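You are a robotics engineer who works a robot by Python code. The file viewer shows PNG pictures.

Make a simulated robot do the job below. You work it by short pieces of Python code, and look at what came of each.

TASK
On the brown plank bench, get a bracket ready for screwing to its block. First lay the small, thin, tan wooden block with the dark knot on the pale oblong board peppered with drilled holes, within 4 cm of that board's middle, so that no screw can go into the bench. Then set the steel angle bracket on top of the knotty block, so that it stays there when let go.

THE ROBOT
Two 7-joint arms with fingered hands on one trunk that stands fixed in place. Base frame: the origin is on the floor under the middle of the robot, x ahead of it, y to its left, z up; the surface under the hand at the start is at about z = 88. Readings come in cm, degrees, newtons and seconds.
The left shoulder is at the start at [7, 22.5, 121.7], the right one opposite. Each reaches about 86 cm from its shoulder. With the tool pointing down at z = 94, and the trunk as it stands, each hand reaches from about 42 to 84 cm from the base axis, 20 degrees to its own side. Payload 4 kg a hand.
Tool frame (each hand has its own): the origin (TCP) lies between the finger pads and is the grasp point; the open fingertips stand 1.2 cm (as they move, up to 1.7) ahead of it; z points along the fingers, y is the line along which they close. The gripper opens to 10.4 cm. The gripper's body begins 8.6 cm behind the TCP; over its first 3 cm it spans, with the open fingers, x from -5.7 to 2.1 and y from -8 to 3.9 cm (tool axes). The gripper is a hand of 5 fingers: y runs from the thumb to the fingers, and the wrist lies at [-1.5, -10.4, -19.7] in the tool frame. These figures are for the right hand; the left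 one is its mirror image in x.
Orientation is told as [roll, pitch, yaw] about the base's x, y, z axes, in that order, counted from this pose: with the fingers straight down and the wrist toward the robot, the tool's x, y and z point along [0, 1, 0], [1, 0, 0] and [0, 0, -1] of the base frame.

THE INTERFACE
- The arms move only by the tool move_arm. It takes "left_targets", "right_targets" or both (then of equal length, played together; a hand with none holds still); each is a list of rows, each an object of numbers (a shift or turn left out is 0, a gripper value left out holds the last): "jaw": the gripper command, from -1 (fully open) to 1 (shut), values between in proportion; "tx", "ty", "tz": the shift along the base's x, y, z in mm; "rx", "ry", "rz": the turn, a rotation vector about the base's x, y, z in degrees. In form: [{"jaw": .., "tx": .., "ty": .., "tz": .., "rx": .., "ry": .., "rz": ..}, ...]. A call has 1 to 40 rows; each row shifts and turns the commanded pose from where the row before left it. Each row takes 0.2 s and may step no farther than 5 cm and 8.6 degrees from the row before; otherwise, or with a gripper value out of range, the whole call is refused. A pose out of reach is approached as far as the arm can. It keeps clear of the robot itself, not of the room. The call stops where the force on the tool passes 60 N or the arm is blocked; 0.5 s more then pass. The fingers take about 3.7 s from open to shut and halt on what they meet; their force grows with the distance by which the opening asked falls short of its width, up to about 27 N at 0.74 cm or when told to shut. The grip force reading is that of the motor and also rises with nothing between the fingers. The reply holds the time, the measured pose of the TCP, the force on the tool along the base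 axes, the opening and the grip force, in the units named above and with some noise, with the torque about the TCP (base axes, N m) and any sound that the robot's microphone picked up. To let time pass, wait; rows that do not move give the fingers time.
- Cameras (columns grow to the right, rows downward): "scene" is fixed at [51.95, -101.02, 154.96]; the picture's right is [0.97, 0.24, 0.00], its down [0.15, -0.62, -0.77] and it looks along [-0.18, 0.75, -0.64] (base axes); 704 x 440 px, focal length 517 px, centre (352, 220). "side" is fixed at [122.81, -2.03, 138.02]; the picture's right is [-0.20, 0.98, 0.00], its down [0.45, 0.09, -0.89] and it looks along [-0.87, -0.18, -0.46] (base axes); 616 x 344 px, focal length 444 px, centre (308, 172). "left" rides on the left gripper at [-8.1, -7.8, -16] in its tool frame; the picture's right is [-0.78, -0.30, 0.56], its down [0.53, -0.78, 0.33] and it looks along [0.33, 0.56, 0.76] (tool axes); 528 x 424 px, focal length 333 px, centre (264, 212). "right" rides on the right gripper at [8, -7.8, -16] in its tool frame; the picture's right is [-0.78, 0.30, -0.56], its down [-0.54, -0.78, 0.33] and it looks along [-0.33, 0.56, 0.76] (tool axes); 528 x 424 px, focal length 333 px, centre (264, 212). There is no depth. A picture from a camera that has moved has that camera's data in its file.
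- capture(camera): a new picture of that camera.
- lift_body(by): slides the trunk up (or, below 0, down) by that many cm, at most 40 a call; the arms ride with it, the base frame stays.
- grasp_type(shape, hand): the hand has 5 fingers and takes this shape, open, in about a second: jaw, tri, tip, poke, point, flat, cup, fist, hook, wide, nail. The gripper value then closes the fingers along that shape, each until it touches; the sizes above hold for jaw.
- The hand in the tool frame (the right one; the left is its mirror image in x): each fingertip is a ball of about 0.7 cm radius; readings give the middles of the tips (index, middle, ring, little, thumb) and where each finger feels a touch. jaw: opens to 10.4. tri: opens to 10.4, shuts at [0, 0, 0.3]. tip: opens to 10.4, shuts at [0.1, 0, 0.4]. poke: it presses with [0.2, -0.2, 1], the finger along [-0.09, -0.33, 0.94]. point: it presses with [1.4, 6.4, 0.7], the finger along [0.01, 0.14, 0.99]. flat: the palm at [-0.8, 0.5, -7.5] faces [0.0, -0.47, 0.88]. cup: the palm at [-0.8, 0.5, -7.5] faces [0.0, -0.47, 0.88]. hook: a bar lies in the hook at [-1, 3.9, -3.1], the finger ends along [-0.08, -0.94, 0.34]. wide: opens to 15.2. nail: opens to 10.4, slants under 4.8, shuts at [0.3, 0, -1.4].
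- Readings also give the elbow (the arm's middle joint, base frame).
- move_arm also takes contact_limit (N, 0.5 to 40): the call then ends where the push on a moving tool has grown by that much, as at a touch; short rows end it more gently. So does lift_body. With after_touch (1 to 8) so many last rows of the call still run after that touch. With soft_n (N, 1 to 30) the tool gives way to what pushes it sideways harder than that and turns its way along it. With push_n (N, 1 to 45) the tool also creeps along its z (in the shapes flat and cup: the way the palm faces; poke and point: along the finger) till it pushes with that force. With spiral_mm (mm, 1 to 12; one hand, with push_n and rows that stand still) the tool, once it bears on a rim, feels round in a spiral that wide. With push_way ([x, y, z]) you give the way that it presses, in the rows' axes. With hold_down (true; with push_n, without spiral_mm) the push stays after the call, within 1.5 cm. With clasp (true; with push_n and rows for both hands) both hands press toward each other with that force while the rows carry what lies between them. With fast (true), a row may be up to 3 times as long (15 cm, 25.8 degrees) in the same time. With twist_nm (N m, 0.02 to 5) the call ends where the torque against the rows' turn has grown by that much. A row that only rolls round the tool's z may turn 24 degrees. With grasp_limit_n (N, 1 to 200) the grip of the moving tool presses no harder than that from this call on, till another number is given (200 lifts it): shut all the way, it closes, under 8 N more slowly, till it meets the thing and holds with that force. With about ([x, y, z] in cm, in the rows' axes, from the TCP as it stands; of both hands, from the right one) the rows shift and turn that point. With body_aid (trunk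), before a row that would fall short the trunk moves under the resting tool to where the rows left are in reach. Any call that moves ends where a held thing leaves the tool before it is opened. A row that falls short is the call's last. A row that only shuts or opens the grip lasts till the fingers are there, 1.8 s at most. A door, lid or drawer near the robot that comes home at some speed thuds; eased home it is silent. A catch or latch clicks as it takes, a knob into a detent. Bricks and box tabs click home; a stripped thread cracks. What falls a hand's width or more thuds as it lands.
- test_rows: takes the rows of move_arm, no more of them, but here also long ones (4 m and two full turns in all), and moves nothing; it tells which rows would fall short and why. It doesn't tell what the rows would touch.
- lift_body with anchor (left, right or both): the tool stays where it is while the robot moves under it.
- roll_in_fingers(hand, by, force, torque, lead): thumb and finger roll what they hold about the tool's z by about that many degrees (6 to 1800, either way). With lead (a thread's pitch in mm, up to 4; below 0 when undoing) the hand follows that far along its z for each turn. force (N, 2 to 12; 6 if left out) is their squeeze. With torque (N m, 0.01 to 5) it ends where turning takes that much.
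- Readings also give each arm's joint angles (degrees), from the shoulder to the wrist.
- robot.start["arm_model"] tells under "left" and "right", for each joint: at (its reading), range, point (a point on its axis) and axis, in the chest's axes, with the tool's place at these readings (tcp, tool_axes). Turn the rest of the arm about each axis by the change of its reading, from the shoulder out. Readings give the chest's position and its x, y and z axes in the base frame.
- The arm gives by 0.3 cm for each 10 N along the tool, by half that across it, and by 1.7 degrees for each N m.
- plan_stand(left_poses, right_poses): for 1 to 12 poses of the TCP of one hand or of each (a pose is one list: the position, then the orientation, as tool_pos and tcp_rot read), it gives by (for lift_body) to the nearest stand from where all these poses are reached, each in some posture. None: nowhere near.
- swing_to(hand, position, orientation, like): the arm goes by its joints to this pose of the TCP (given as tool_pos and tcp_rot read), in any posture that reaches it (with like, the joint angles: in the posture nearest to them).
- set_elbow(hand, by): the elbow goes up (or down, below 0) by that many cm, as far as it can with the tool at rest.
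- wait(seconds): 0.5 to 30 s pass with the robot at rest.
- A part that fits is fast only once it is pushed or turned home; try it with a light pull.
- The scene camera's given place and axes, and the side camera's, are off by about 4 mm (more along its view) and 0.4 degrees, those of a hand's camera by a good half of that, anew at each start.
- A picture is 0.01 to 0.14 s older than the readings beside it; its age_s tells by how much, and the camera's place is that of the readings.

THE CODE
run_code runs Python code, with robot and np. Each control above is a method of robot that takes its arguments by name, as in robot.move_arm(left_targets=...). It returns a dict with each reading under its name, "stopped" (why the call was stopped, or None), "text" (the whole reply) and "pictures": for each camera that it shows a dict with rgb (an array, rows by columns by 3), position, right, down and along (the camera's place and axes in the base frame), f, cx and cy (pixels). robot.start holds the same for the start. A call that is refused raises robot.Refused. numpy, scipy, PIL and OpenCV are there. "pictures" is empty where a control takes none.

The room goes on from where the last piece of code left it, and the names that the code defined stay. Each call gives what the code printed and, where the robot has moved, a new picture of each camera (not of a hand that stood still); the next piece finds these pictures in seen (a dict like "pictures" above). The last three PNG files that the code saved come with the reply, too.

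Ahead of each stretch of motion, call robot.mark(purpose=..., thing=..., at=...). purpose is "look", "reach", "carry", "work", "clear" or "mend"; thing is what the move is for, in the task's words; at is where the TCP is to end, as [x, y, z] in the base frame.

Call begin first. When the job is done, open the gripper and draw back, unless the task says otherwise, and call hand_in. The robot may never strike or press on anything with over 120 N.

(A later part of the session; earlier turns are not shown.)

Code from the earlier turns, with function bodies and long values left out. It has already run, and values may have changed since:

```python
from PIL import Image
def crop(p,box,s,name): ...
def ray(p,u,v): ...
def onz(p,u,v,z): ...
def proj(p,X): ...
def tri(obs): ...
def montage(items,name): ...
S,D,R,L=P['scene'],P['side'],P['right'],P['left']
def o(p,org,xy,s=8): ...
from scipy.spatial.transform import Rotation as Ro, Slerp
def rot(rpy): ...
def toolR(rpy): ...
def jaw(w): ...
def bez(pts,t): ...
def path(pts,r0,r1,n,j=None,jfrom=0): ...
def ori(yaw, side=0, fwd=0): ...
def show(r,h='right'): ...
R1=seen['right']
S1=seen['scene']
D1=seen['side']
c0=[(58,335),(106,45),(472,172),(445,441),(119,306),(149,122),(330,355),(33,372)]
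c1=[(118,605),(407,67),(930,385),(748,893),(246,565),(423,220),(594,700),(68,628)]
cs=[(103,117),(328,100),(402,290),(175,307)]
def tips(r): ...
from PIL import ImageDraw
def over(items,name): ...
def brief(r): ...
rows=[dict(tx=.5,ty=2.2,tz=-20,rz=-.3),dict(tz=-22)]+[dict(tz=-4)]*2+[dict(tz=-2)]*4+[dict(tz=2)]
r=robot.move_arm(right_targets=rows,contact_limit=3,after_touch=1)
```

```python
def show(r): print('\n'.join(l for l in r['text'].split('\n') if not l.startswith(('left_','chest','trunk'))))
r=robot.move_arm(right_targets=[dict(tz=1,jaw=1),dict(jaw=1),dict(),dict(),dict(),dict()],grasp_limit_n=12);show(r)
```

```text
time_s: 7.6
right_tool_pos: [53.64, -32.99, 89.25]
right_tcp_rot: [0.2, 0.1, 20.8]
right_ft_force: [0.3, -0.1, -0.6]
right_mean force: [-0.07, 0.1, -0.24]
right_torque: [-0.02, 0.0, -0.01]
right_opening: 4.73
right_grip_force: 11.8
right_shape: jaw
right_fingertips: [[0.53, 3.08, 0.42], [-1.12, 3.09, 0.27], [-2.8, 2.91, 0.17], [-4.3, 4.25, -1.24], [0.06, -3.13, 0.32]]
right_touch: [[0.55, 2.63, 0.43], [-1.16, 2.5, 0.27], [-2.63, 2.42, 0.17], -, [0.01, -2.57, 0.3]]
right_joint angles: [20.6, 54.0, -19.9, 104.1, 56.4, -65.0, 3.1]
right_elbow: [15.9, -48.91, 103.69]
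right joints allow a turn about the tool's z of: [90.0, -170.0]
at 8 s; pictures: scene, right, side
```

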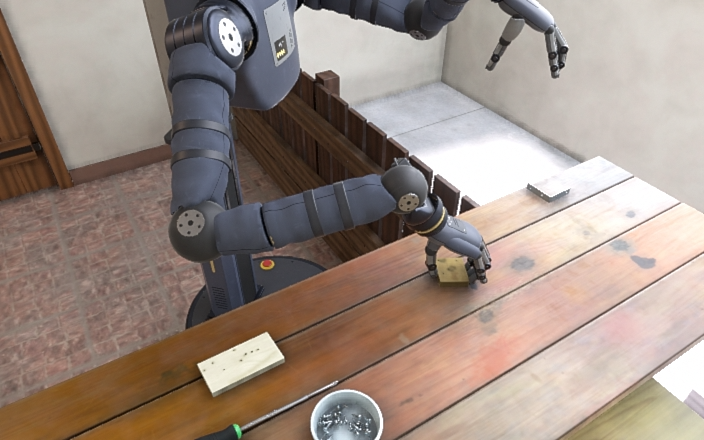

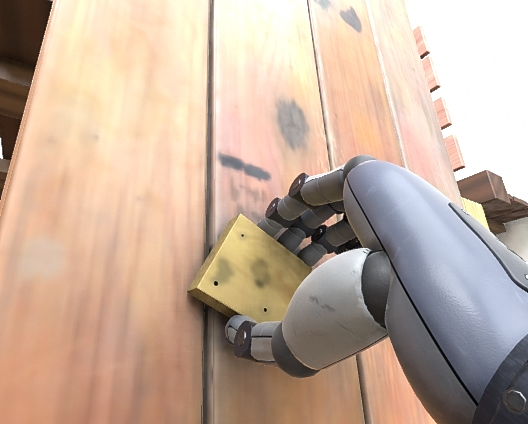

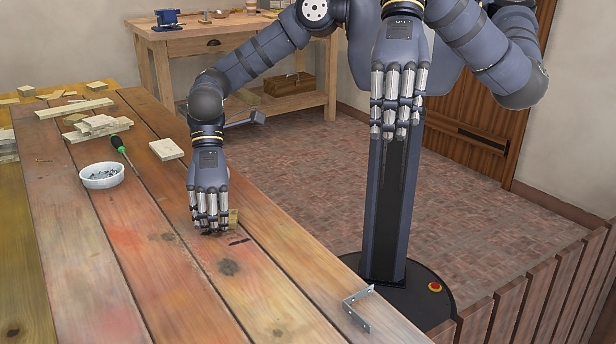

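```python
R2=seen['right']; rg=r
print([onz(R2,u,v,89.25) for u,v in ((196.5,288),(241.5,213.5),(312,268))])
bd=np.array([onz(*o(S,(190,320),a),89.3) for a in [(55,355),(615,93),(755,298),(183,587)]]);print(bd,bd.mean(0))
print('bowl',onz(S,347,420,91),'driver tip',onz(S,338,382,88.3),onz(S,236,432,89))
yaw=-40
tgt=bd.mean(0)+toolR([0,0,yaw])@np.array([.5,0,0]);tgt[2]=90.5
robot.mark(purpose='carry',thing='small tan wooden block with the dark knot',at=[float(a) for a in tgt])
p0=np.array(r['right_tool_pos']);p1=tgt+[0,0,3]
rows=path([p0,p0+[0,0,13],p1+[0,0,9],p1],r['right_tcp_rot'],[0,0,yaw],18)
t=robot.test_rows(right_targets=rows)['text'];print(t)
if t.startswith('every'):
    r=robot.move_arm(right_targets=rows);show(r)
```

```text
[array([ 50.3 , -31.01,  89.25]), array([ 55.46, -29.74,  89.25]), array([ 57.11, -35.49,  89.25])]
[[ 18.72 -62.17  89.3 ]
 [ 26.66 -54.    89.3 ]
 [ 30.95 -57.9   89.3 ]
 [ 23.14 -66.05  89.3 ]] [ 24.87 -60.03  89.3 ]
bowl [ 42.83 -66.39  91.  ] driver tip [ 39.71 -59.46  88.3 ] [ 28.54 -70.48  89.  ]
every row is in reach
right fingertips at the last pose, as now bent (base frame): [[27.9, -61.2, 93.1], [26.8, -62.5, 93.2], [25.6, -63.7, 93.4], [25.7, -65.8, 94.7], [22.9, -57.6, 93.2]]
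time_s: 11.7
right_tool_pos: [25.11, -59.75, 93.46]
right_tcp_rot: [-0.2, -0.3, -40.3]
right_ft_force: [-0.5, -0.4, -0.5]
right_torque: [-0.01, -0.04, 0.02]
right_opening: 4.59
right_grip_force: 12.5
right_shape: jaw
right_fingertips: [[0.54, 2.98, 0.41], [-1.15, 3.12, 0.33], [-2.68, 2.91, 0.0], [-4.3, 4.25, -1.24], [-0.04, -3.13, 0.33]]
right_touch: [[0.71, 2.58, 0.38], [-1.1, 2.47, 0.45], [-2.66, 2.39, -0.04], -, [-0.09, -2.59, 0.35]]
right_joint angles: [-37.5, 31.8, 64.7, 123.3, 45.4, -82.0, 14.7]
right_elbow: [-8.82, -41.73, 99.62]
right joints allow a turn about the tool's z of: [60.0, -200.0]
at 12 s; pictures: scene, right, side
```

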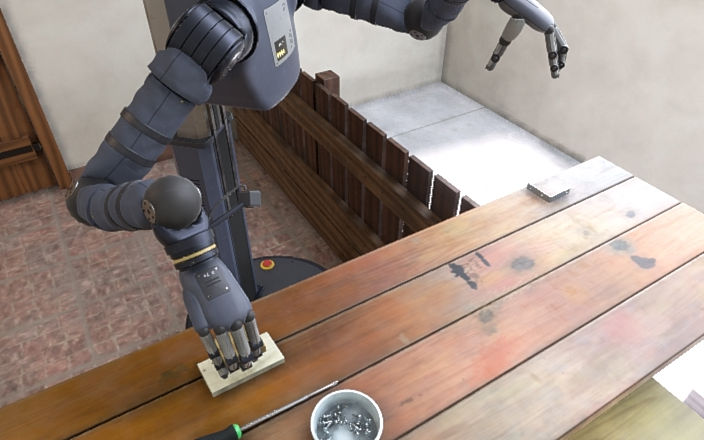

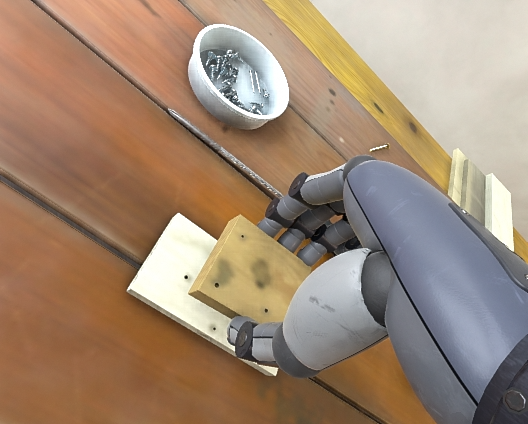

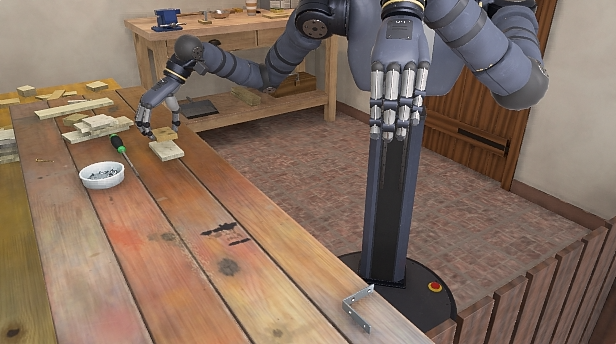

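```python
R3=seen['right']
crop(R3,(120,200,320,385),6,'a.png')
print(tri([o(S,(190,320),(615,93)),(R3,129.5,290.5)]),tri([o(S,(190,320),(755,298)),(R3,179,212.5)]),tri([o(S,(190,320),(55,355)),(R3,275.5,376)]))
Q=np.array([onz(R3,u,v,93.45) for u,v in ((197.5,289.5),(241,214.5),(312,268))]);print(Q,(Q[0]+Q[2])/2,np.degrees(np.arctan2(*(Q[1]-Q[2])[1::-1])))
```

```text
(array([ 26.42, -53.8 ,  88.96]), [[-0.8, 0.1], [-1.4, -1.7]]) (array([ 30.78, -57.84,  89.11]), [[-0.8, 0.2], [-1.2, -1.5]]) (array([ 18.5 , -62.  ,  89.02]), [[-0.5, -0.1], [-0.6, -0.9]])
[[ 25.16 -55.89  93.45]
 [ 28.82 -59.74  93.45]
 [ 24.63 -64.08  93.45]] [ 24.9  -59.98  93.45] 46.021891795251
at 12 s; pictures: a.png
```

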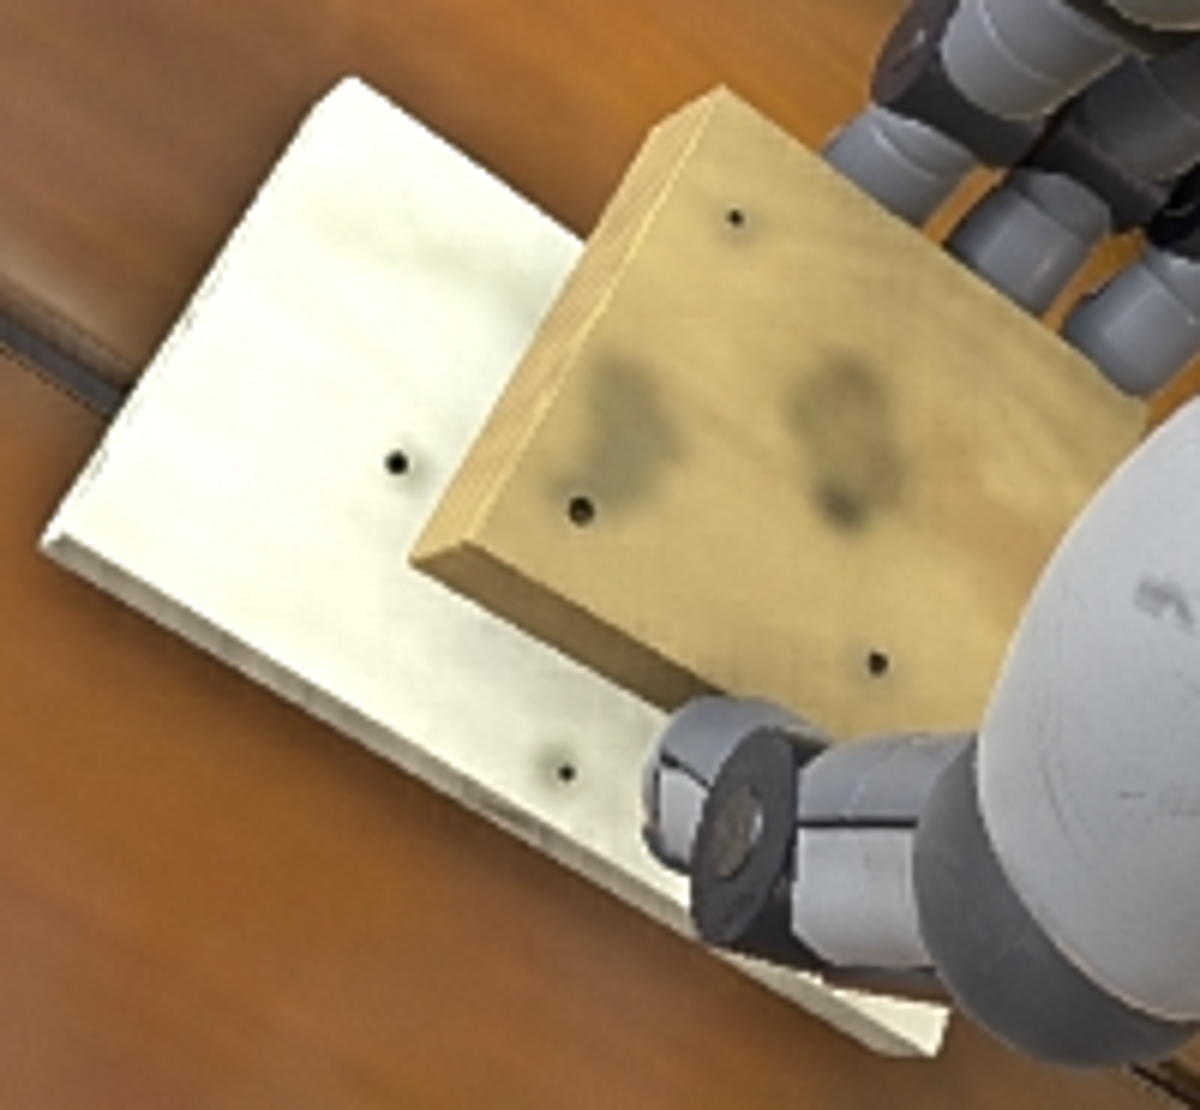

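```python
r=robot.move_arm(right_targets=[dict(tx=-1.5,ty=.5,tz=-22),dict(tz=-4),dict(tz=-3)]+[dict(tz=-2)]*4,contact_limit=3);show(r)
```

```text
time_s: 14.2
right_tool_pos: [25.19, -59.7, 90.3]
right_tcp_rot: [-0.2, -0.3, -40.1]
right_ft_force: [-0.3, -0.6, 1.2]
right_torque: [0.0, -0.04, 0.02]
right_opening: 4.57
right_grip_force: 12.1
right_shape: jaw
right_fingertips: [[0.63, 3.09, 0.48], [-1.15, 3.12, 0.33], [-2.68, 2.91, 0.0], [-4.3, 4.25, -1.24], [0.1, -3.05, 0.24]]
right_touch: [[0.58, 2.59, 0.41], [-1.14, 2.47, 0.39], [-2.56, 2.34, -0.07], -, [-0.02, -2.56, 0.34]]
right_joint angles: [-37.2, 28.8, 61.0, 121.6, 42.4, -77.4, 13.2]
right_elbow: [-9.25, -39.91, 98.63]
right joints allow a turn about the tool's z of: [60.0, -200.0]
stopped in row 7 (right hand): the force on the tool changed by as much as was asked; the commanded pose now lies on the row's line, as far along as the tool got
at 14 s; pictures: scene, right, side
```

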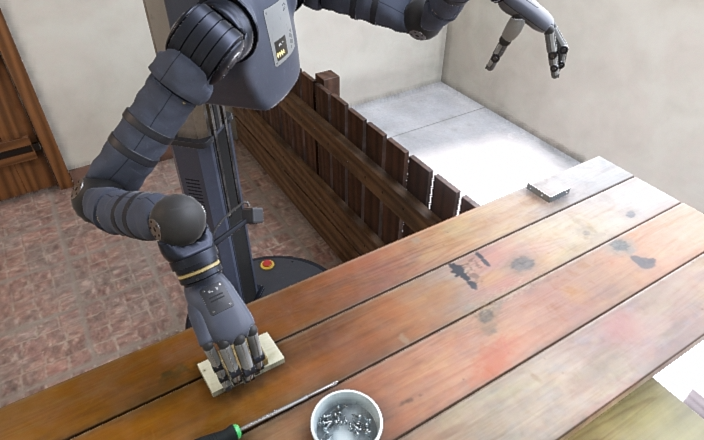

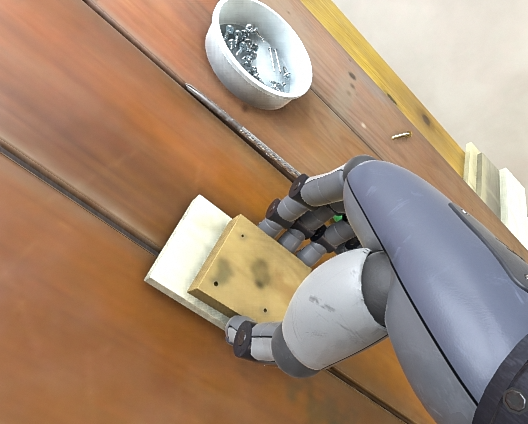

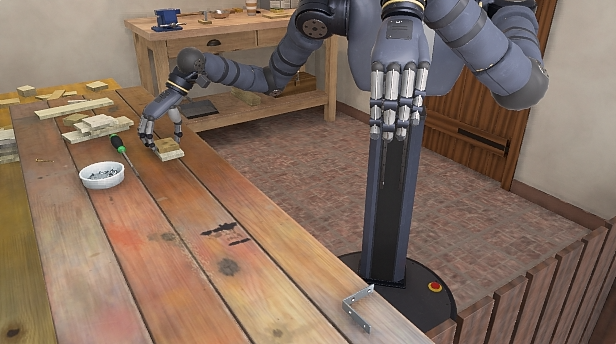

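```python
R4=seen['right'];rp=r
p0=np.array(r['right_tool_pos']);r0=r['right_tcp_rot']
lp=np.array(r['left_tool_pos'])
def plan(pos,yaw,side,n=22,h=5.5,fwd=0):
    p1=np.array(pos)+[0,0,h]
    rows=path([p0,p0+[0,0,14],p1+[0,0,8],p1],r0,ori(yaw,side,fwd),n)
    lrows=path([lp,lp+[-6,24,0]],[0,0,0],[0,0,0],14)+[{}]*(n-14)
    return rows,lrows
for pos,yaw,sides in (([73.8,-4.8,89.3],-44,(0,5,8,10,12,15)),([69,-3.7,89.3],46,(0,))):
    for side in sides:
        rows,lrows=plan(pos,yaw,side)
        print(yaw,side,robot.test_rows(right_targets=rows+[dict(tz=-27.5)]*2,left_targets=lrows+[{}]*2)['text'])
```

```text
-44 0 every row is in reach
left fingertips at the last pose, as now bent (base frame): [[60.8, 20.1, 114.9], [60.9, 21.8, 114.8], [61.0, 23.5, 115.2], [60.7, 25.0, 117.1], [49.1, 20.7, 115.0]]
right fingertips at the last pose, as now bent (base frame): [[76.3, -6.5, 88.9], [75.0, -7.6, 88.9], [73.8, -8.7, 89.3], [73.7, -10.8, 90.5], [71.5, -2.5, 89.0]]
-44 5 every row is in reach
left fingertips at the last pose, as now bent (base frame): [[60.8, 20.1, 114.9], [60.9, 21.8, 114.8], [61.0, 23.5, 115.2], [60.7, 25.0, 117.1], [49.1, 20.7, 115.0]]
right fingertips at the last pose, as now bent (base frame): [[76.3, -6.4, 88.9], [75.1, -7.6, 88.8], [73.9, -8.7, 89.0], [73.7, -10.9, 90.1], [71.5, -2.5, 89.0]]
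-44 8 every row is in reach
left fingertips at the last pose, as now bent (base frame): [[60.8, 20.1, 114.9], [60.9, 21.8, 114.8], [61.0, 23.5, 115.2], [60.7, 25.0, 117.1], [49.1, 20.7, 115.0]]
right fingertips at the last pose, as now bent (base frame): [[76.3, -6.4, 89.0], [75.1, -7.6, 88.7], [73.9, -8.7, 88.9], [73.7, -10.9, 89.9], [71.5, -2.5, 89.0]]
-44 10 every row is in reach
left fingertips at the last pose, as now bent (base frame): [[60.8, 20.1, 114.9], [60.9, 21.8, 114.8], [61.0, 23.5, 115.2], [60.7, 25.0, 117.1], [49.1, 20.7, 115.0]]
right fingertips at the last pose, as now bent (base frame): [[76.3, -6.4, 89.0], [75.1, -7.6, 88.7], [73.9, -8.7, 88.8], [73.6, -10.9, 89.7], [71.5, -2.5, 89.0]]
-44 12 every row is in reach
left fingertips at the last pose, as now bent (base frame): [[60.8, 20.1, 114.9], [60.9, 21.8, 114.8], [61.0, 23.5, 115.2], [60.7, 25.0, 117.1], [49.1, 20.7, 115.0]]
right fingertips at the last pose, as now bent (base frame): [[76.3, -6.4, 89.0], [75.1, -7.5, 88.7], [73.9, -8.7, 88.7], [73.6, -10.9, 89.6], [71.5, -2.5, 89.0]]
-44 15 every row is in reach
left fingertips at the last pose, as now bent (base frame): [[60.8, 20.1, 114.9], [60.9, 21.8, 114.8], [61.0, 23.5, 115.2], [60.7, 25.0, 117.1], [49.1, 20.7, 115.0]]
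right fingertips at the last pose, as now bent (base frame): [[76.3, -6.4, 89.1], [75.1, -7.5, 88.6], [73.9, -8.6, 88.6], [73.6, -10.9, 89.3], [71.5, -2.5, 89.0]]
46 0 every row is in reach
left fingertips at the last pose, as now bent (base frame): [[60.8, 20.1, 114.9], [60.9, 21.8, 114.8], [61.0, 23.5, 115.2], [60.7, 25.0, 117.1], [49.1, 20.7, 115.0]]
right fingertips at the last pose, as now bent (base frame): [[70.6, -1.0, 88.9], [71.7, -2.3, 88.9], [72.8, -3.4, 89.3], [74.9, -3.5, 90.5], [66.6, -5.8, 89.0]]
at 14 s; pictures: scene, side
```

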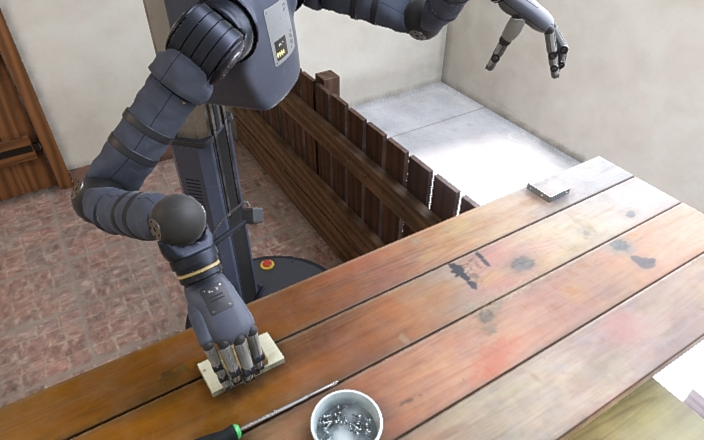

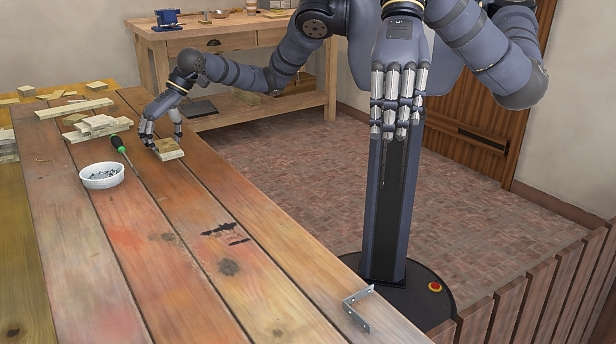

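```python
robot.mark(purpose='clear',thing='small tan wooden block with the dark knot',at=[float(a) for a in p0])
r=robot.move_arm(right_targets=[dict(jaw=jaw(6.4))]);print(r['right_opening'],r['right_tool_pos'],r.get('right_touch'),r['stopped'])
if r['right_opening']>5.8:
    p0=np.array(r['right_tool_pos']);r0=r['right_tcp_rot']
    g=[73.4,-5.1,89.35]
    robot.mark(purpose='reach',thing='steel angle bracket',at=g)
    rows,lrows=plan(g,-44,6,n=25,h=4.5)
    for q in rows[8:]: q['jaw']=jaw(3.4)
    r=robot.move_arm(right_targets=rows,left_targets=lrows);print(r['text'])
```

```text
6.43 [25.15, -59.69, 90.27] None None
time_s: 20.9
left_tool_pos: [54.99, 20.87, 115.29]
left_tcp_rot: [0.0, 0.0, 0.0]
left_ft_force: [0.2, -0.8, 0.5]
left_torque: [0.02, 0.01, 0.0]
left_opening: 10.36
left_grip_force: 0.1
left_shape: jaw
left_fingertips: [[-0.51, 5.84, 0.31], [1.08, 5.93, 0.42], [2.95, 6.04, 0.02], [4.33, 5.73, -1.92], [-0.03, -5.87, 0.21]]
left_joint angles: [80.8, 46.1, -53.0, 110.5, 61.6, -100.2, 51.6]
left_elbow: [31.17, 45.29, 119.25]
right_tool_pos: [73.28, -5.01, 93.96]
right_tcp_rot: [5.9, 0.0, -43.8]
right_ft_force: [0.3, -0.5, 0.4]
right_torque: [0.01, 0.0, 0.0]
right_opening: 3.36
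right_grip_force: 0.0
right_shape: jaw
right_fingertips: [[0.63, 2.51, 0.47], [-0.99, 2.38, 0.38], [-2.83, 2.5, 0.12], [-4.33, 2.62, -1.18], [-0.03, -2.44, 0.29]]
right_joint angles: [70.8, -3.5, -60.3, 42.8, 18.3, -85.3, 85.0]
right_elbow: [38.65, -18.71, 111.68]
left joints allow a turn about the tool's z of: [170.0, -150.0]
right joints allow a turn about the tool's z of: [10.0, -110.0]
trunk travel left (down, up): [-71.2, 22.8]
chest position: [-0.01, 0.01, 121.7]
chest axes: [[1.0, 0.0, -0.0003], [0.0, 1.0, -0.0001], [0.0003, 0.0001, 1.0]]
at 21 s; pictures: scene, right, left, side
```

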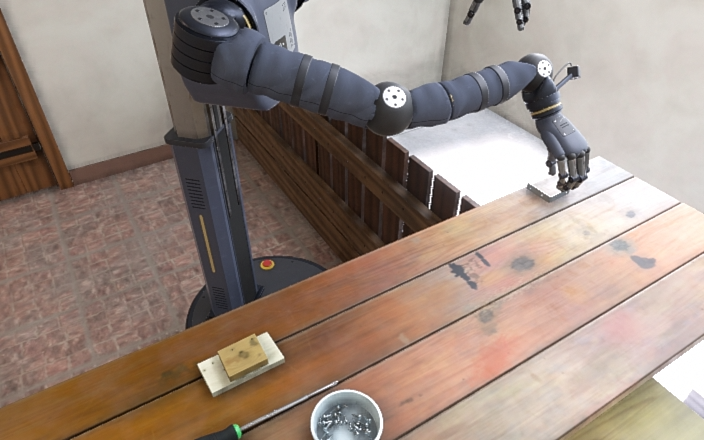

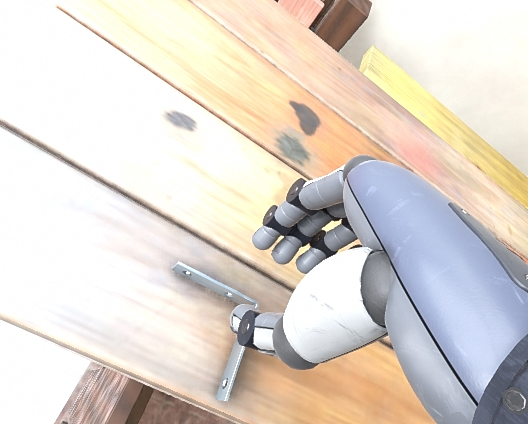

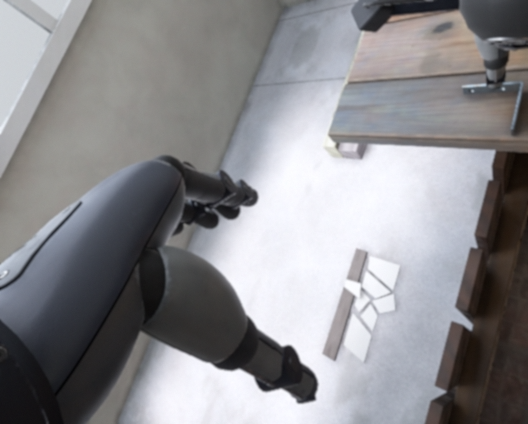

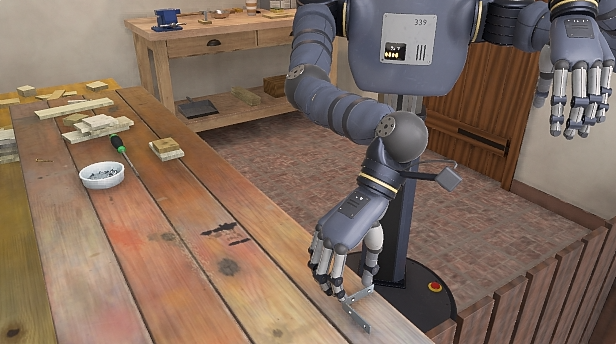

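```python
R5=seen['right'];S5=seen['scene'];D5=seen['side']
crop(R5,(160,250,280,410),7,'a.png')
crop(S5,(190,320,295,405),8,'b.png')
```

```text
at 21 s; pictures: a.png, b.png
```

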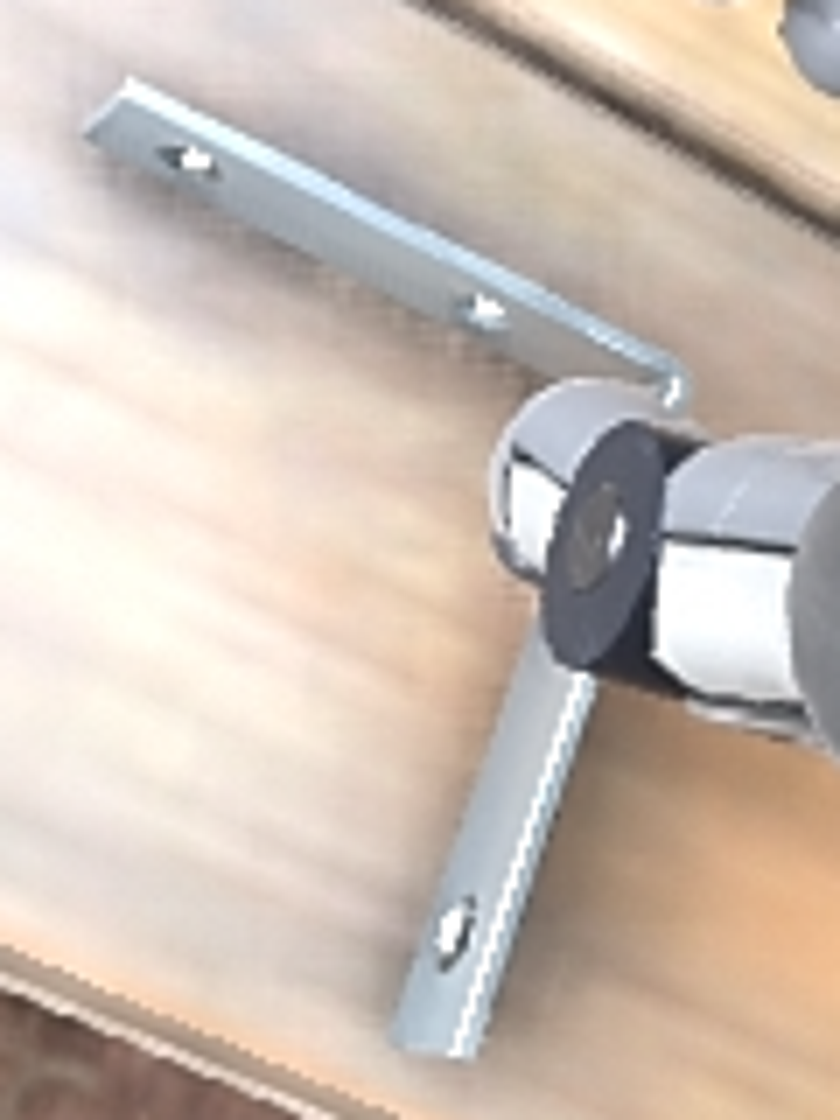

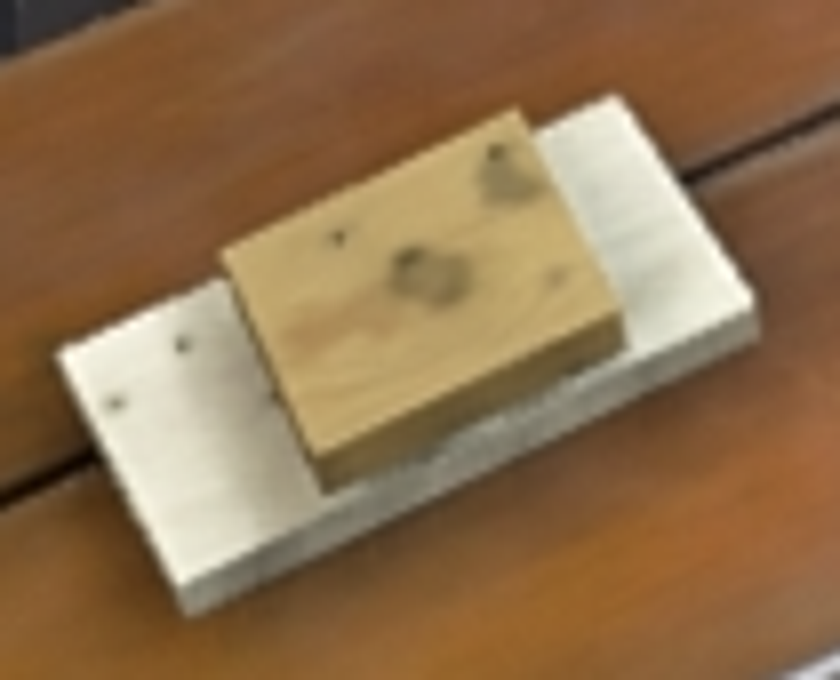

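```python
for z in (89.3,89.5):
    B=np.array([onz(*o(R5,(160,250),a,7),z) for a in [(463,1056),(683,373),(127,85)]]);print(B)
    for i in(0,2): d=B[i]-B[1];print(np.linalg.norm(d),np.degrees(np.arctan2(d[1],d[0])))
print('bottom inner ends',[onz(*o(R5,(160,250),a,7),88.03) for a in [(392,1043),(82,136)]])
print('top inner ends',[[onz(*o(R5,(160,250),a,7),z) for a in [(450,1055),(123,93)]] for z in (89.3,89.5)])
for a,b in zip([(463,1056),(678,378),(127,85)],[(68,183),(240,298),(403,228)]): print(tri([o(R5,(160,250),a,7),o(S,(520,160),b)]))
K=np.array([onz(*o(S5,(190,320),a),90.3) for a in [(517,106),(622,305),(315,458),(219,252)]]);print(K,K.mean(0))
Q=np.array([onz(R4,u,v,90.3) for u,v in ((197,288.5),(241,214),(312,268))]);print(Q,(Q[0]+Q[2])/2)
```

```text
[[67.18 -2.43 89.3 ]
 [71.75 -6.74 89.3 ]
 [76.1  -2.23 89.3 ]]
6.280648657729242 136.7270077191498
6.266554381616992 46.06458392909304
[[67.23 -2.36 89.5 ]
 [71.76 -6.63 89.5 ]
 [76.07 -2.16 89.5 ]]
6.221592252861082 136.72700771914984
6.207630504027731 46.06458392909314
bottom inner ends [array([67.28, -2.3 , 88.03]), array([75.97, -2.08, 88.03])]
top inner ends [[array([67.24, -2.33, 89.3 ]), array([76.04, -2.17, 89.3 ])], [array([67.29, -2.26, 89.5 ]), array([76. , -2.1, 89.5])]]
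(array([67.37, -2.46, 89.31]), [[-0.5, -3.5], [-0.8, -0.3]])
(array([71.8 , -6.72, 89.23]), [[-0.2, -1.0], [-0.3, -0.1]])
(array([76.23, -2.3 , 89.12]), [[-0.2, -1.3], [-0.4, -0.0]])
[[ 25.31 -55.46  90.3 ]
 [ 28.93 -59.28  90.3 ]
 [ 24.75 -63.65  90.3 ]
 [ 21.17 -59.96  90.3 ]] [ 25.04 -59.59  90.3 ]
[[ 24.97 -55.76  90.3 ]
 [ 28.6  -59.61  90.3 ]
 [ 24.41 -63.93  90.3 ]] [ 24.69 -59.85  90.3 ]
at 21 s; pictures: none, as the robot has not moved
```

```python
r=robot.move_arm(right_targets=[dict(tz=-20,jaw=jaw(2.4)),dict(tz=-19),dict(tz=-4),dict(tz=-2)],contact_limit=3);show(r)
```

```text
time_s: 23.4
right_tool_pos: [73.32, -5.05, 89.33]
right_tcp_rot: [5.9, 0.1, -43.8]
right_ft_force: [0.5, 0.7, -0.1]
right_torque: [0.01, -0.04, 0.03]
right_opening: 2.37
right_grip_force: 0.0
right_shape: jaw
right_fingertips: [[0.53, 1.97, 0.51], [-1.02, 1.9, 0.41], [-2.8, 2.02, -0.03], [-4.32, 2.15, -1.24], [-0.08, -2.09, 0.34]]
right_joint angles: [71.4, -3.6, -72.7, 37.4, 27.5, -77.8, 90.2]
right_elbow: [38.12, -18.51, 111.74]
right joints allow a turn about the tool's z of: [10.0, -110.0]
at 23 s; pictures: scene, right, side
```

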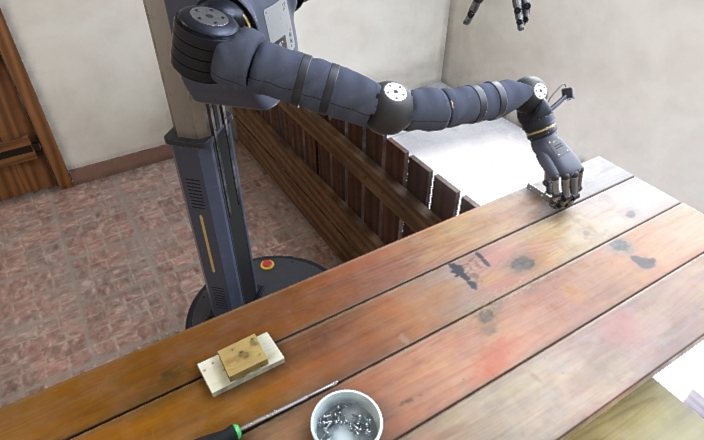

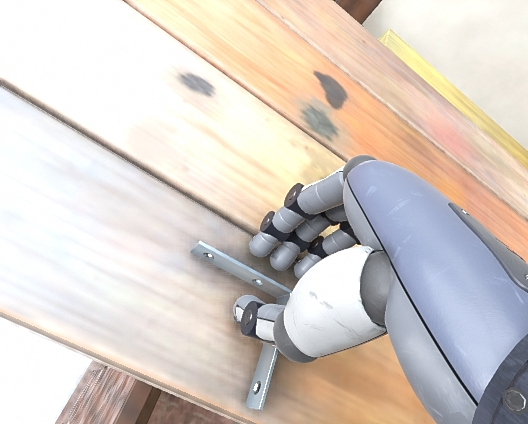

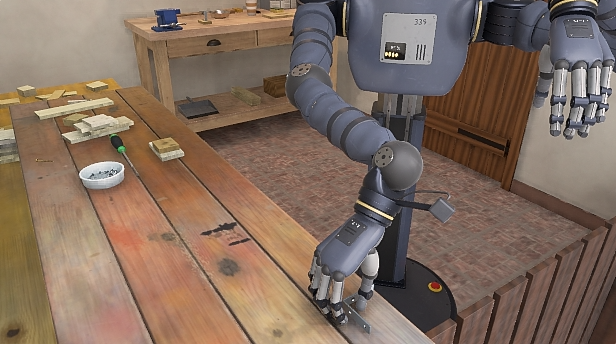

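```python
R6=seen['right']
r=robot.move_arm(right_targets=[dict(jaw=1),dict()],grasp_limit_n=12);show(r)
R7=robot.capture(camera='right')['pictures']['right']
montage([(R6,(180,220,320,420),4),(R7,(180,220,320,420),4)],'a.png')
```

```text
time_s: 25.2
right_tool_pos: [73.33, -5.04, 89.34]
right_tcp_rot: [5.9, 0.1, -43.8]
right_ft_force: [0.2, 0.0, 0.1]
right_mean force: [0.12, 0.07, 0.16]
right_torque: [-0.01, 0.01, 0.03]
right_opening: 0.0
right_grip_force: 12.0
right_shape: jaw
right_fingertips: [[0.72, 0.59, 0.5], [-1.16, 0.49, 0.32], [-2.79, 0.02, 0.0], [-4.25, 0.22, -1.25], [0.12, -0.51, 0.2]]
right_touch: [[0.72, 0.17, 0.42], [-1.09, 0.02, 0.36], [-2.21, -0.04, 0.1], -, [0.09, -0.12, 0.22]]
right_joint angles: [71.4, -3.6, -72.7, 37.4, 27.5, -77.8, 90.2]
right_elbow: [38.12, -18.51, 111.74]
right joints allow a turn about the tool's z of: [10.0, -110.0]
at 25 s; pictures: scene, right, side, a.png
```

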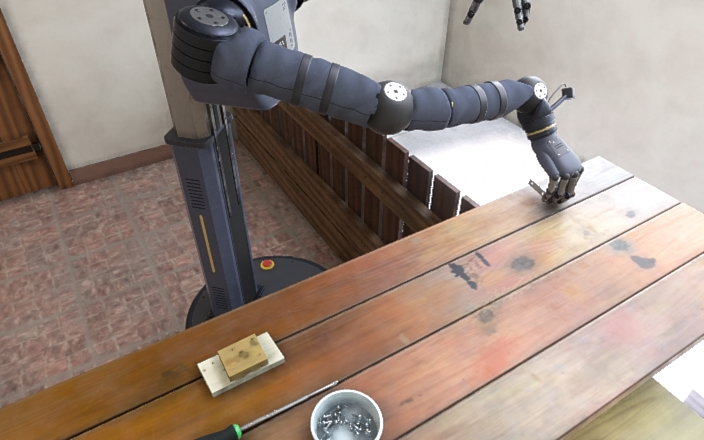

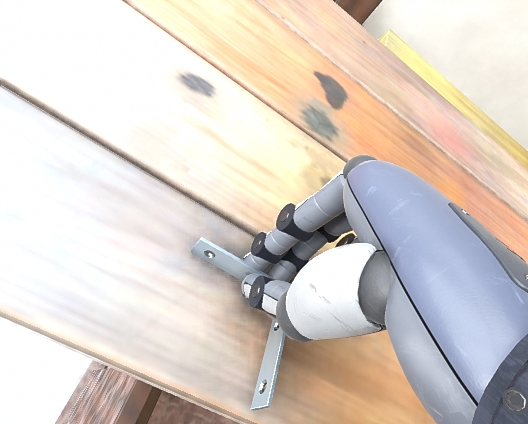

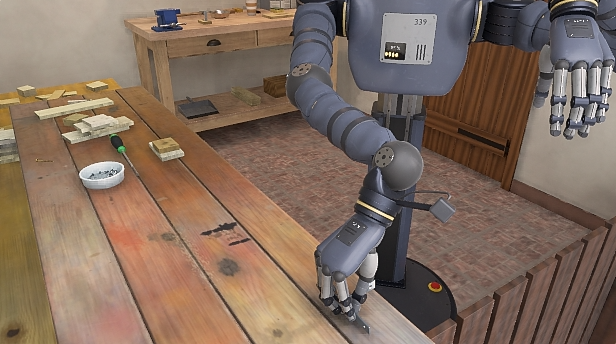

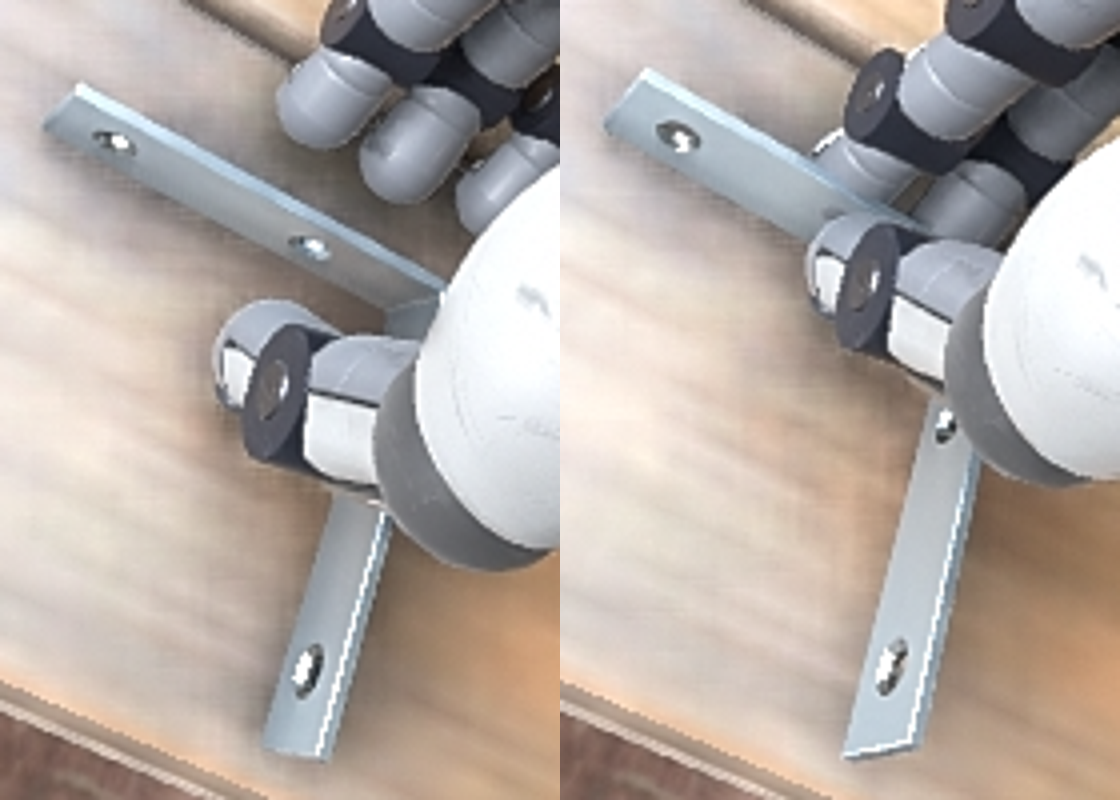

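```python
from scipy.optimize import least_squares
rb=r
px6=[(42,127),(80,83),(264,748),(330,760),(115,143),(308,672)];zs=[88.03,89.5,88.03,89.5,88.77,88.77]
M=np.array([onz(*o(R6,(180,220),a,4),z) for a,z in zip(px6,zs)]);print(M)
Rb=Ro.from_euler('z',46.3,degrees=True).as_matrix()
ea,eb=Rb[:,0],Rb[:,1]
C0=ea*(M[3]@ea)+eb*(M[1]@eb)+[0,0,88.03];Mb=(M-C0)@Rb;print(C0,Mb)
def fit(obs,x0):
    def res(x):
        Rm=Ro.from_euler('xyz',x[3:],degrees=True).as_matrix()
        return np.concatenate([w*(proj(p,x[:3]+Rm@m)-uv) for p,m,uv,w in obs])
    s=least_squares(res,x0);return s.x,s.fun
px7=[(44,125),(86,68),(283,758),(360,746),(118,137),(331,667)]
x,f=fit([(R7,m,np.array(o(R7,(180,220),a,4)[1:]),1) for m,a in zip(Mb,px7)],np.r_[C0,5,0,46.3]);print(x,f)
S7=seen['scene'];D7=seen['side']
montage([(S,(520,165,580,215),10),(S7,(520,165,580,215),10)],'a.png')
montage([(D,(330,275,390,340),10),(D7,(330,275,390,340),10)],'b.png')
```

```text
[[75.91 -2.05 88.03]
 [76.06 -2.18 89.5 ]
 [67.23 -2.28 88.03]
 [67.13 -2.44 89.5 ]
 [75.27 -2.7  88.77]
 [67.94 -2.87 88.77]]
[71.67 -6.78 88.03] [[6.35 0.2  0.  ]
 [6.36 0.   1.47]
 [0.18 6.32 0.  ]
 [0.   6.28 1.47]
 [5.43 0.21 0.74]
 [0.25 5.39 0.74]]
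[71.5  -6.64 88.09 10.05  1.37 43.96] [-0.14  0.3   0.14 -0.05  0.33 -0.04  0.    0.07  0.05 -0.28 -0.39  0.01]
at 25 s; pictures: a.png, b.png
```

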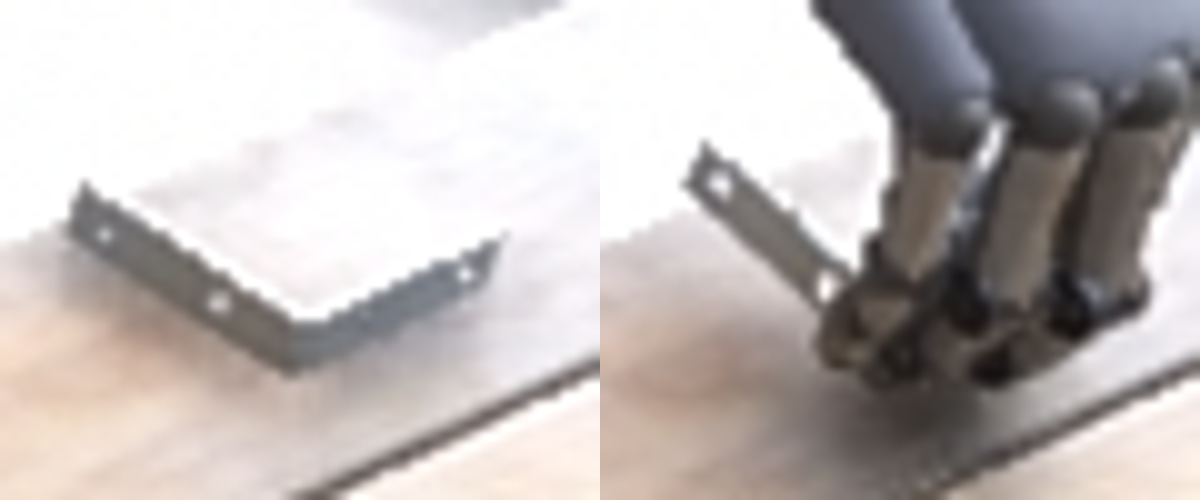

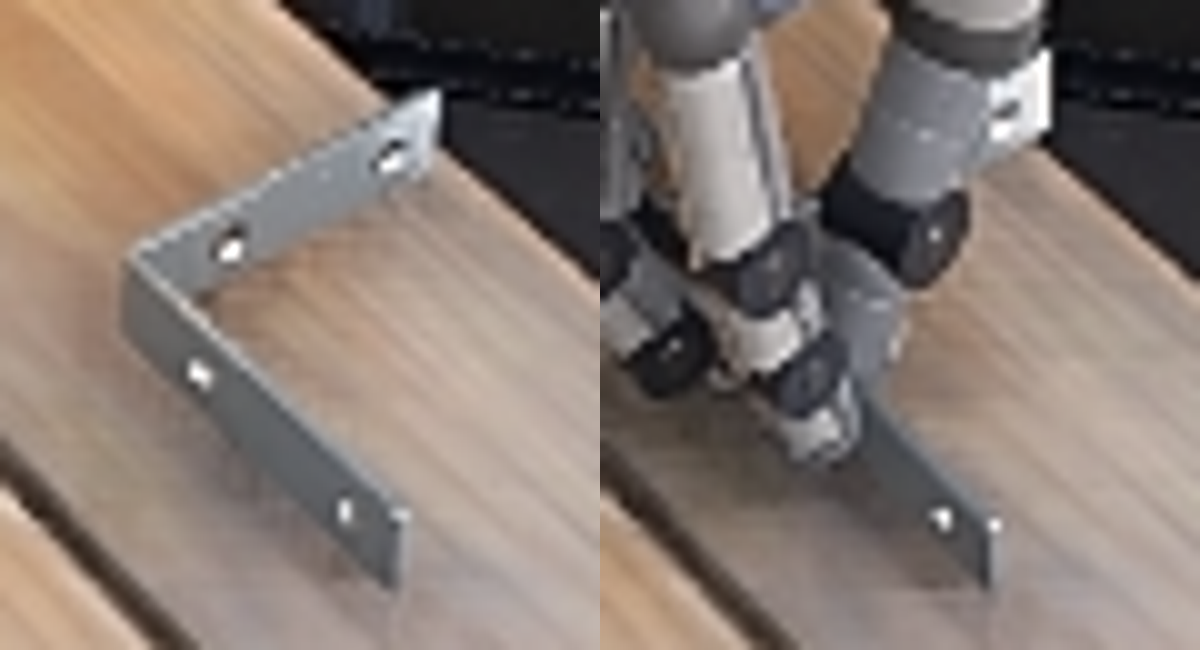

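```python
def goal(x,r,Cg,hd=46):
    Rm=Ro.from_euler('xyz',x[3:],degrees=True);dR=Ro.from_euler('z',hd,degrees=True)*Rm.inv()
    return Cg+dR.apply(np.array(r['right_tool_pos'])-x[:3]),(dR*rot(r['right_tcp_rot'])).as_euler('xyz',degrees=True),dR
Rk=Ro.from_euler('z',46,degrees=True).as_matrix()
Kc=(Q[0]+Q[2])/2
Cg=Kc+Rk@np.array([-3.0+1.0,-2.57+0.9,0])
gp,gr,dR=goal(x,r,Cg);print(Cg,gp,gr)
print(gp+np.array(r['right_fingertips'])@toolR(gr).T)
p0=np.array(r['right_tool_pos']);p1=gp+[0,0,2.5]
rows=path([p0,p0+[-1,-1,14],p1+[0,0,9],p1],r['right_tcp_rot'],gr,28)
t=robot.test_rows(right_targets=rows+[dict(tz=-27)])['text'];print(t)
if t.startswith('every'):
    robot.mark(purpose='carry',thing='steel angle bracket',at=[float(a) for a in gp])
    r=robot.move_arm(right_targets=rows);show(r)
    R8=robot.capture(camera='right')['pictures']['right']
    montage([(R7,(180,220,320,420),4),(R8,(180,220,320,420),4)],'a.png')
```

```text
[ 24.5  -62.45  90.3 ] [ 26.09 -60.65  91.61] [  6.87  -9.99 -41.72]
[[ 27.09 -60.5   91.3 ]
 [ 25.76 -61.85  91.24]
 [ 24.3  -62.77  91.28]
 [ 23.25 -63.97  92.37]
 [ 25.83 -60.23  91.34]]
every row is in reach
right fingertips at the last pose, as now bent (base frame): [[27.0, -60.5, 91.1], [25.8, -62.0, 91.0], [24.2, -62.8, 91.1], [23.1, -64.0, 92.1], [25.7, -60.2, 91.2]]
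time_s: 31.3
right_tool_pos: [25.97, -60.55, 94.32]
right_tcp_rot: [6.9, -9.7, -41.8]
right_ft_force: [0.3, 0.5, -0.8]
right_torque: [0.03, -0.04, 0.0]
right_opening: 0.0
right_grip_force: 12.0
right_shape: jaw
right_fingertips: [[0.37, 0.51, 0.4], [-1.12, 0.55, 0.39], [-2.79, 0.02, 0.0], [-4.25, 0.22, -1.25], [-0.02, -0.74, 0.24]]
right_touch: [[0.38, 0.02, 0.42], [-1.09, -0.01, 0.29], -, -, [-0.04, -0.14, 0.27]]
right_joint angles: [64.0, 130.3, -102.8, 123.0, 22.2, -21.1, 90.6]
right_elbow: [-10.93, -48.86, 130.08]
right joints allow a turn about the tool's z of: [130.0, -360.0]
at 31 s; pictures: scene, right, side, a.png
```

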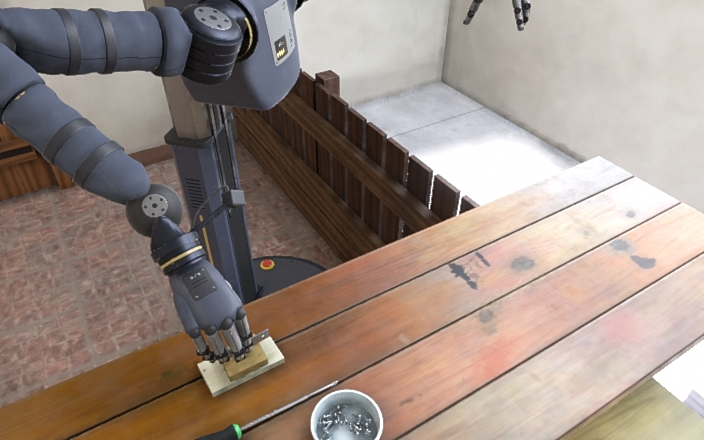

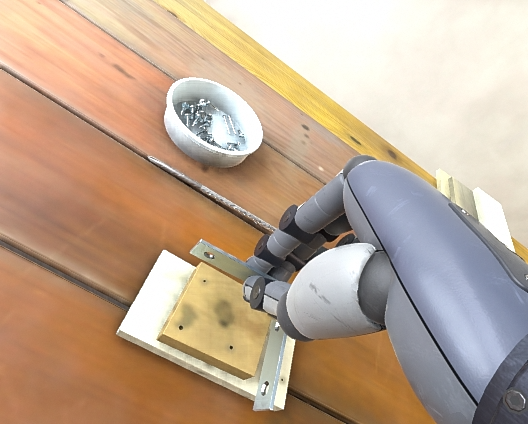

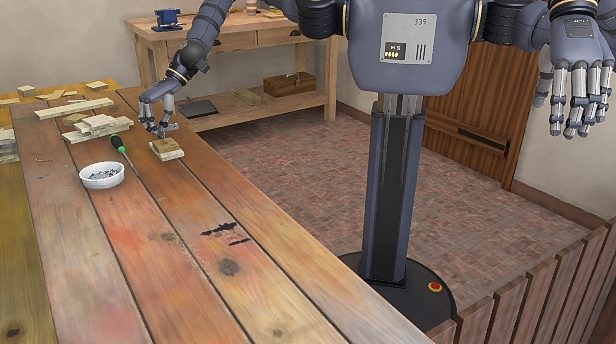

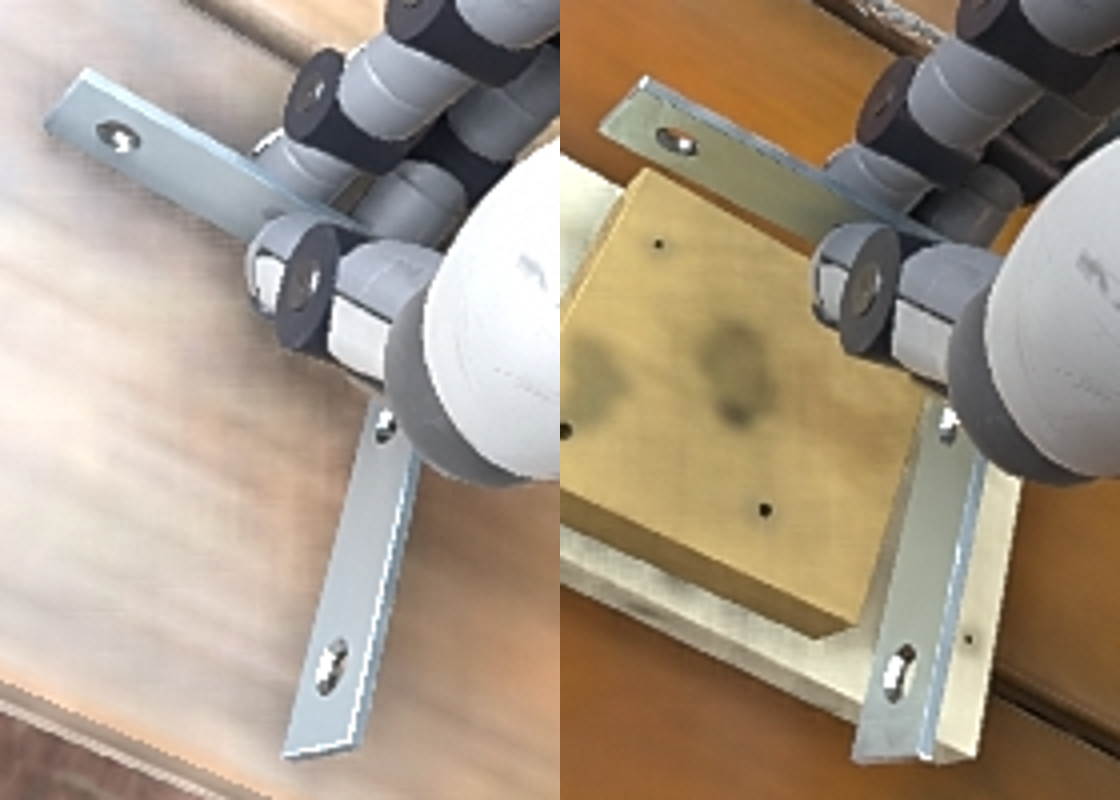

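```python
px8=[(38,129),(85,75),(293,762),(376,760),(117,141),(340,674)]
x,f=fit([(R8,m,np.array(o(R8,(180,220),a,4)[1:]),1) for m,a in zip(Mb,px8)],np.r_[Cg+[0,0,2.5],0,0,46]);print(x,f)
Q8=np.array([onz(*o(R8,(180,220),a,4),90.3) for a in [(87,167),(298,623)]]);print(Q8,Q8.mean(0),Kc)
S8=seen['scene'];D8=seen['side']
def outline(x):
    Rm=Ro.from_euler('xyz',x[3:],degrees=True)
    return [x[:3]+Rm.apply(m) for m in [[0,0,0],[0,0,1.47],[6.33,0,0],[6.33,0,1.47],[0,6.3,0],[0,6.3,1.47],[5.43,0,.74]]]
kb=[Q8.mean(0)+Rk@np.array([a*3.02,b*2.6,0]) for a in(-1,1) for b in (-1,1)]
over([(S8,(200,315,290,395),8,outline(x)+kb,.05),(D8,(140,110,195,165),10,outline(x)+kb,.05)],'a.png')
over([(R8,(140,220,320,420),5,outline(x)+kb,.05)],'b.png')
print(goal(x,r,Q8.mean(0)+Rk@np.array([-2,-1.67,0]))[:2])
```

```text
[ 24.43 -62.38  92.93  -2.56  -4.1   49.88] [-0.15 -0.09  0.24  0.08  0.43 -0.01 -0.25 -0.2  -0.11 -0.08 -0.15  0.3 ]
[[ 28.71 -59.62  90.3 ]
 [ 20.99 -60.28  90.3 ]] [ 24.85 -59.95  90.3 ] [ 24.69 -59.85  90.3 ]
(array([ 26.43, -60.8 ,  91.52]), array([  2.69,  -7.24, -44.97]))
at 31 s; pictures: a.png, b.png
```

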